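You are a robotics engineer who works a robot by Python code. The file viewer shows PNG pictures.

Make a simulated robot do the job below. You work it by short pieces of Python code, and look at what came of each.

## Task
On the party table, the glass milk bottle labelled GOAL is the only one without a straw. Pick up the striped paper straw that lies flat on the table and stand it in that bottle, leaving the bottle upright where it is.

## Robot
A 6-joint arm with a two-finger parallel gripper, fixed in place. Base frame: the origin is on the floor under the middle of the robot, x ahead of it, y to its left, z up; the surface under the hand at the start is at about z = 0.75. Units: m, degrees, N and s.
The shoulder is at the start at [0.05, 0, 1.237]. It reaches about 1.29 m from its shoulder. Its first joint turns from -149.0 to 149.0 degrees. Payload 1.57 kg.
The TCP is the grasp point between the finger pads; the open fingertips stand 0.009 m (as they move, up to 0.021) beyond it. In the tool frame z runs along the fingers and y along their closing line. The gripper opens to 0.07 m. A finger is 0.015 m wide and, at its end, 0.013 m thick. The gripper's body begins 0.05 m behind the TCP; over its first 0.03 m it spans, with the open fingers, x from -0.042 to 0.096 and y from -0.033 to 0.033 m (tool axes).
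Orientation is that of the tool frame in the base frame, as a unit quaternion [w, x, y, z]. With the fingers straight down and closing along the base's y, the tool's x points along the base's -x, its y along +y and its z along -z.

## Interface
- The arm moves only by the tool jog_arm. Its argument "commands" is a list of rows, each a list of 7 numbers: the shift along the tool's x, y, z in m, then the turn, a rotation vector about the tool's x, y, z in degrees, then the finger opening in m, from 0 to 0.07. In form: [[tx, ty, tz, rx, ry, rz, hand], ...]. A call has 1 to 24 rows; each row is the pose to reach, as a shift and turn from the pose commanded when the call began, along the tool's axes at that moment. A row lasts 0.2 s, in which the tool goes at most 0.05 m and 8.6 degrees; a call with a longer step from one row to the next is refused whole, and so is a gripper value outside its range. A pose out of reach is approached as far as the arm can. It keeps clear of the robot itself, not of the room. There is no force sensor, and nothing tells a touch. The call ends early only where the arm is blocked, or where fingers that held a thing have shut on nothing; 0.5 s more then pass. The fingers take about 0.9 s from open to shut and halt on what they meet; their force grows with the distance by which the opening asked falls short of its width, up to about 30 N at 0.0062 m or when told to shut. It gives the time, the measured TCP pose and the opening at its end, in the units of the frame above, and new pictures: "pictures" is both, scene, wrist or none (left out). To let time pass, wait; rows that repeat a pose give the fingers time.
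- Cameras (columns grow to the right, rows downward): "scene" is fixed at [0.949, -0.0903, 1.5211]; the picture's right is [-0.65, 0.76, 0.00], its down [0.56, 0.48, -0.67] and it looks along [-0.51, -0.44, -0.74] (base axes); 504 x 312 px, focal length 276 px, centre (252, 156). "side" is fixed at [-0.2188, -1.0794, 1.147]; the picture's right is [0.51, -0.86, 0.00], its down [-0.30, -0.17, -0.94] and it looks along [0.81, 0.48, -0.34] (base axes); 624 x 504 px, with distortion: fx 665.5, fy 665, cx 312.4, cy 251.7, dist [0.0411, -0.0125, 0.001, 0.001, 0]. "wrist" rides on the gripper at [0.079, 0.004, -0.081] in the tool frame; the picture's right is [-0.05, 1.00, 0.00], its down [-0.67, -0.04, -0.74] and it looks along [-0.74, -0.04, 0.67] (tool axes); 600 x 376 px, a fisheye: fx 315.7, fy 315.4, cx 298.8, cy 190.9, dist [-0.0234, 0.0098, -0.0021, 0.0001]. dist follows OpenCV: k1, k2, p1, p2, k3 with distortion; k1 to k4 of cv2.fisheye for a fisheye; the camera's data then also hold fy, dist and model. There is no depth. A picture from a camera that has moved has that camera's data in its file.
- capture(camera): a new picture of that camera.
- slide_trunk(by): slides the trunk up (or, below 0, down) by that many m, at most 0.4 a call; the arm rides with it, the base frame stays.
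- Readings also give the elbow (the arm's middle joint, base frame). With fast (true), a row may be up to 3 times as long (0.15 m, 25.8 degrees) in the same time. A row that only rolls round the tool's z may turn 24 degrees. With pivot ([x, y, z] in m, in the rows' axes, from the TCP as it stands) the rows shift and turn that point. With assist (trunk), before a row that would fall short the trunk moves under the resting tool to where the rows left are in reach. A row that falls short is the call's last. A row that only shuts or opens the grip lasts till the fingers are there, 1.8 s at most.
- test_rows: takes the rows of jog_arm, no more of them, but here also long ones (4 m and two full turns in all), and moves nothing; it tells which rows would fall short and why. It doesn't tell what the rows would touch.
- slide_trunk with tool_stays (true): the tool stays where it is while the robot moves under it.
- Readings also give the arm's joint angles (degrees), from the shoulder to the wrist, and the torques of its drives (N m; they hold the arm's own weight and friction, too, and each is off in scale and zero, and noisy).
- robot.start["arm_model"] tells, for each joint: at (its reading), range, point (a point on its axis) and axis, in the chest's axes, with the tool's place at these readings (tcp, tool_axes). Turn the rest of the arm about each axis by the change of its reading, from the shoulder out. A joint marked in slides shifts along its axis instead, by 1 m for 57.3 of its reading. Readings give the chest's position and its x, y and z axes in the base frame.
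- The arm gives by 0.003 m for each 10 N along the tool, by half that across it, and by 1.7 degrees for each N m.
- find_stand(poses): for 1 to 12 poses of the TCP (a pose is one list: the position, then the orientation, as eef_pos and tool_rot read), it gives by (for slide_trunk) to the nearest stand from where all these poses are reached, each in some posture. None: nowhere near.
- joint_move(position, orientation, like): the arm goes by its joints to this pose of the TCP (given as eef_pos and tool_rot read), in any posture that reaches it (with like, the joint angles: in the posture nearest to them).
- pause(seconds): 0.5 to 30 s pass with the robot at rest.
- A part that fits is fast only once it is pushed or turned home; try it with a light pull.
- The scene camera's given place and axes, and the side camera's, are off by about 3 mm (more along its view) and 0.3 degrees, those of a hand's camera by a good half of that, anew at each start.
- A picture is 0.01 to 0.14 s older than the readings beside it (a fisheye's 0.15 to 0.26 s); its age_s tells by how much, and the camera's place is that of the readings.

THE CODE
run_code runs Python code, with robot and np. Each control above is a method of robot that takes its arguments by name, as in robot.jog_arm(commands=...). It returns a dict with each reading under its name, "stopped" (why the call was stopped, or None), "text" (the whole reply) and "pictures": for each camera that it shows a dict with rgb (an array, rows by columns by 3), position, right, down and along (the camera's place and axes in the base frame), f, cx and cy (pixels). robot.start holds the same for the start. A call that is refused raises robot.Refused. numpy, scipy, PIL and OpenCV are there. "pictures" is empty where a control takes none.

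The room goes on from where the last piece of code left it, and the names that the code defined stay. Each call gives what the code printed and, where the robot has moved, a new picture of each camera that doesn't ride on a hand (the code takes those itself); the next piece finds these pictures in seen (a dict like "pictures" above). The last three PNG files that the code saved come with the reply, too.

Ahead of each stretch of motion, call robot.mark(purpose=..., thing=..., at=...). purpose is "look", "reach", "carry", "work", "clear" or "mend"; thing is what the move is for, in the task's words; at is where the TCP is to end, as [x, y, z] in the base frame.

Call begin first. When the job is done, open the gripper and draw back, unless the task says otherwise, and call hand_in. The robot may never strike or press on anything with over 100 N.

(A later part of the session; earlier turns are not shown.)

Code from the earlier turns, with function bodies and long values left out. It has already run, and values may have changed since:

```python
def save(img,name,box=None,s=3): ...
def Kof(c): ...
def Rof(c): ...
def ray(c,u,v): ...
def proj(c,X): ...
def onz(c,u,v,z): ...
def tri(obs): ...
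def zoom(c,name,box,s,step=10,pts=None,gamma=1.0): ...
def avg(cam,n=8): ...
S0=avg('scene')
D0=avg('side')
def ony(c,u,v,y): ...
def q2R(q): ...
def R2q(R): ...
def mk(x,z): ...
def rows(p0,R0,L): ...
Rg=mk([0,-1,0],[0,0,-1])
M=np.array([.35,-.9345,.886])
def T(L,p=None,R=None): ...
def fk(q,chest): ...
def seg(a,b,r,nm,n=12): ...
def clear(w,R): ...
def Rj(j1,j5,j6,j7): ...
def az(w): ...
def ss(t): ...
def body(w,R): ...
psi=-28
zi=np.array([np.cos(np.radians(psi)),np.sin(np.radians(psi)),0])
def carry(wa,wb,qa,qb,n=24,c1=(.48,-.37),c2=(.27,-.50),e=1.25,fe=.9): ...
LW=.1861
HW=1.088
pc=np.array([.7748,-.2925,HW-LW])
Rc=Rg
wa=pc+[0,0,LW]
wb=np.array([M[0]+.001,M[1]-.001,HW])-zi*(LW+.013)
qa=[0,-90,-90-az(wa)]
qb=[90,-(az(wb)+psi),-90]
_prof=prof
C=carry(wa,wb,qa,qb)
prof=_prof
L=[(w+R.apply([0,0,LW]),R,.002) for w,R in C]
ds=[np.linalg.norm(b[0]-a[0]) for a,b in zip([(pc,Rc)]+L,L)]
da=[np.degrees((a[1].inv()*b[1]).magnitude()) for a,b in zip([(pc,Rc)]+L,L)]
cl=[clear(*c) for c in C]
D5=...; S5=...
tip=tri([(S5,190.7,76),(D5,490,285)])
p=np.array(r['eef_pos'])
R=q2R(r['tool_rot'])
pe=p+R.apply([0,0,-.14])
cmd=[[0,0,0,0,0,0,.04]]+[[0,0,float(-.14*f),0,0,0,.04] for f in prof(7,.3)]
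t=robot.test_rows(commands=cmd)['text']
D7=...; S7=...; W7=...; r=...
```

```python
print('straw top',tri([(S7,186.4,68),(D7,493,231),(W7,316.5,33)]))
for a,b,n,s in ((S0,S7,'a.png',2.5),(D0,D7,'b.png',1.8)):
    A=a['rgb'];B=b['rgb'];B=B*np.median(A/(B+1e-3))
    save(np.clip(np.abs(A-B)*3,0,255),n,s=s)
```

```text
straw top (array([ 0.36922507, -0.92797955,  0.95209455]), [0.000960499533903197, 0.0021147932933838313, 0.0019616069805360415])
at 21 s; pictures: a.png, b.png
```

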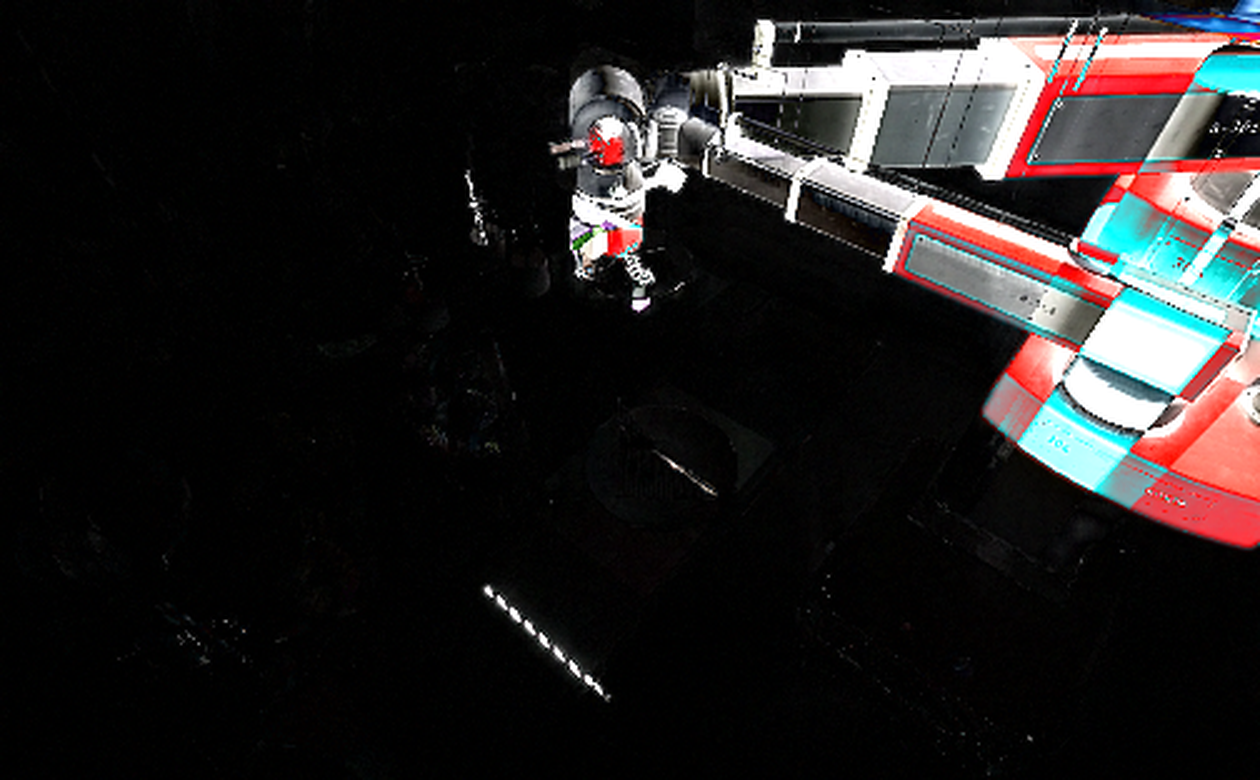

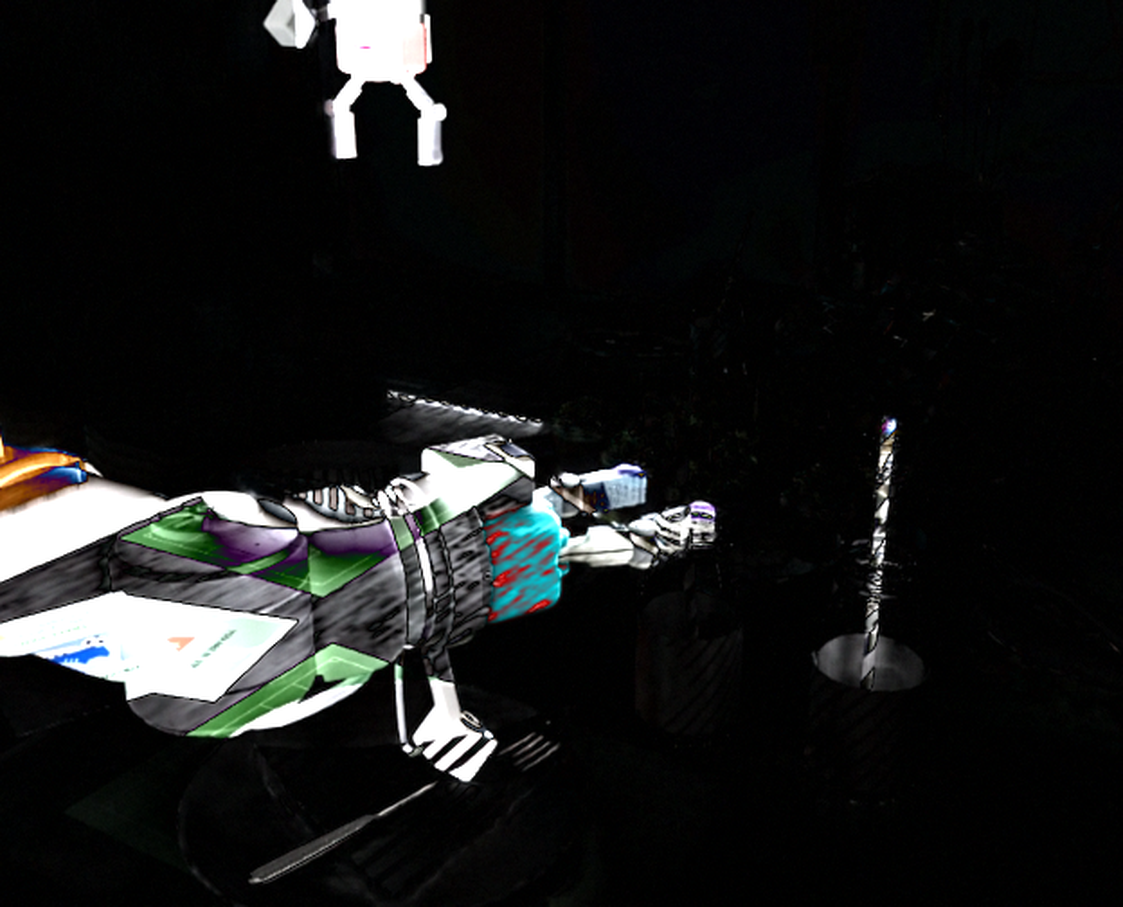

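Request:
hand_in()

```text
Handed in.
```

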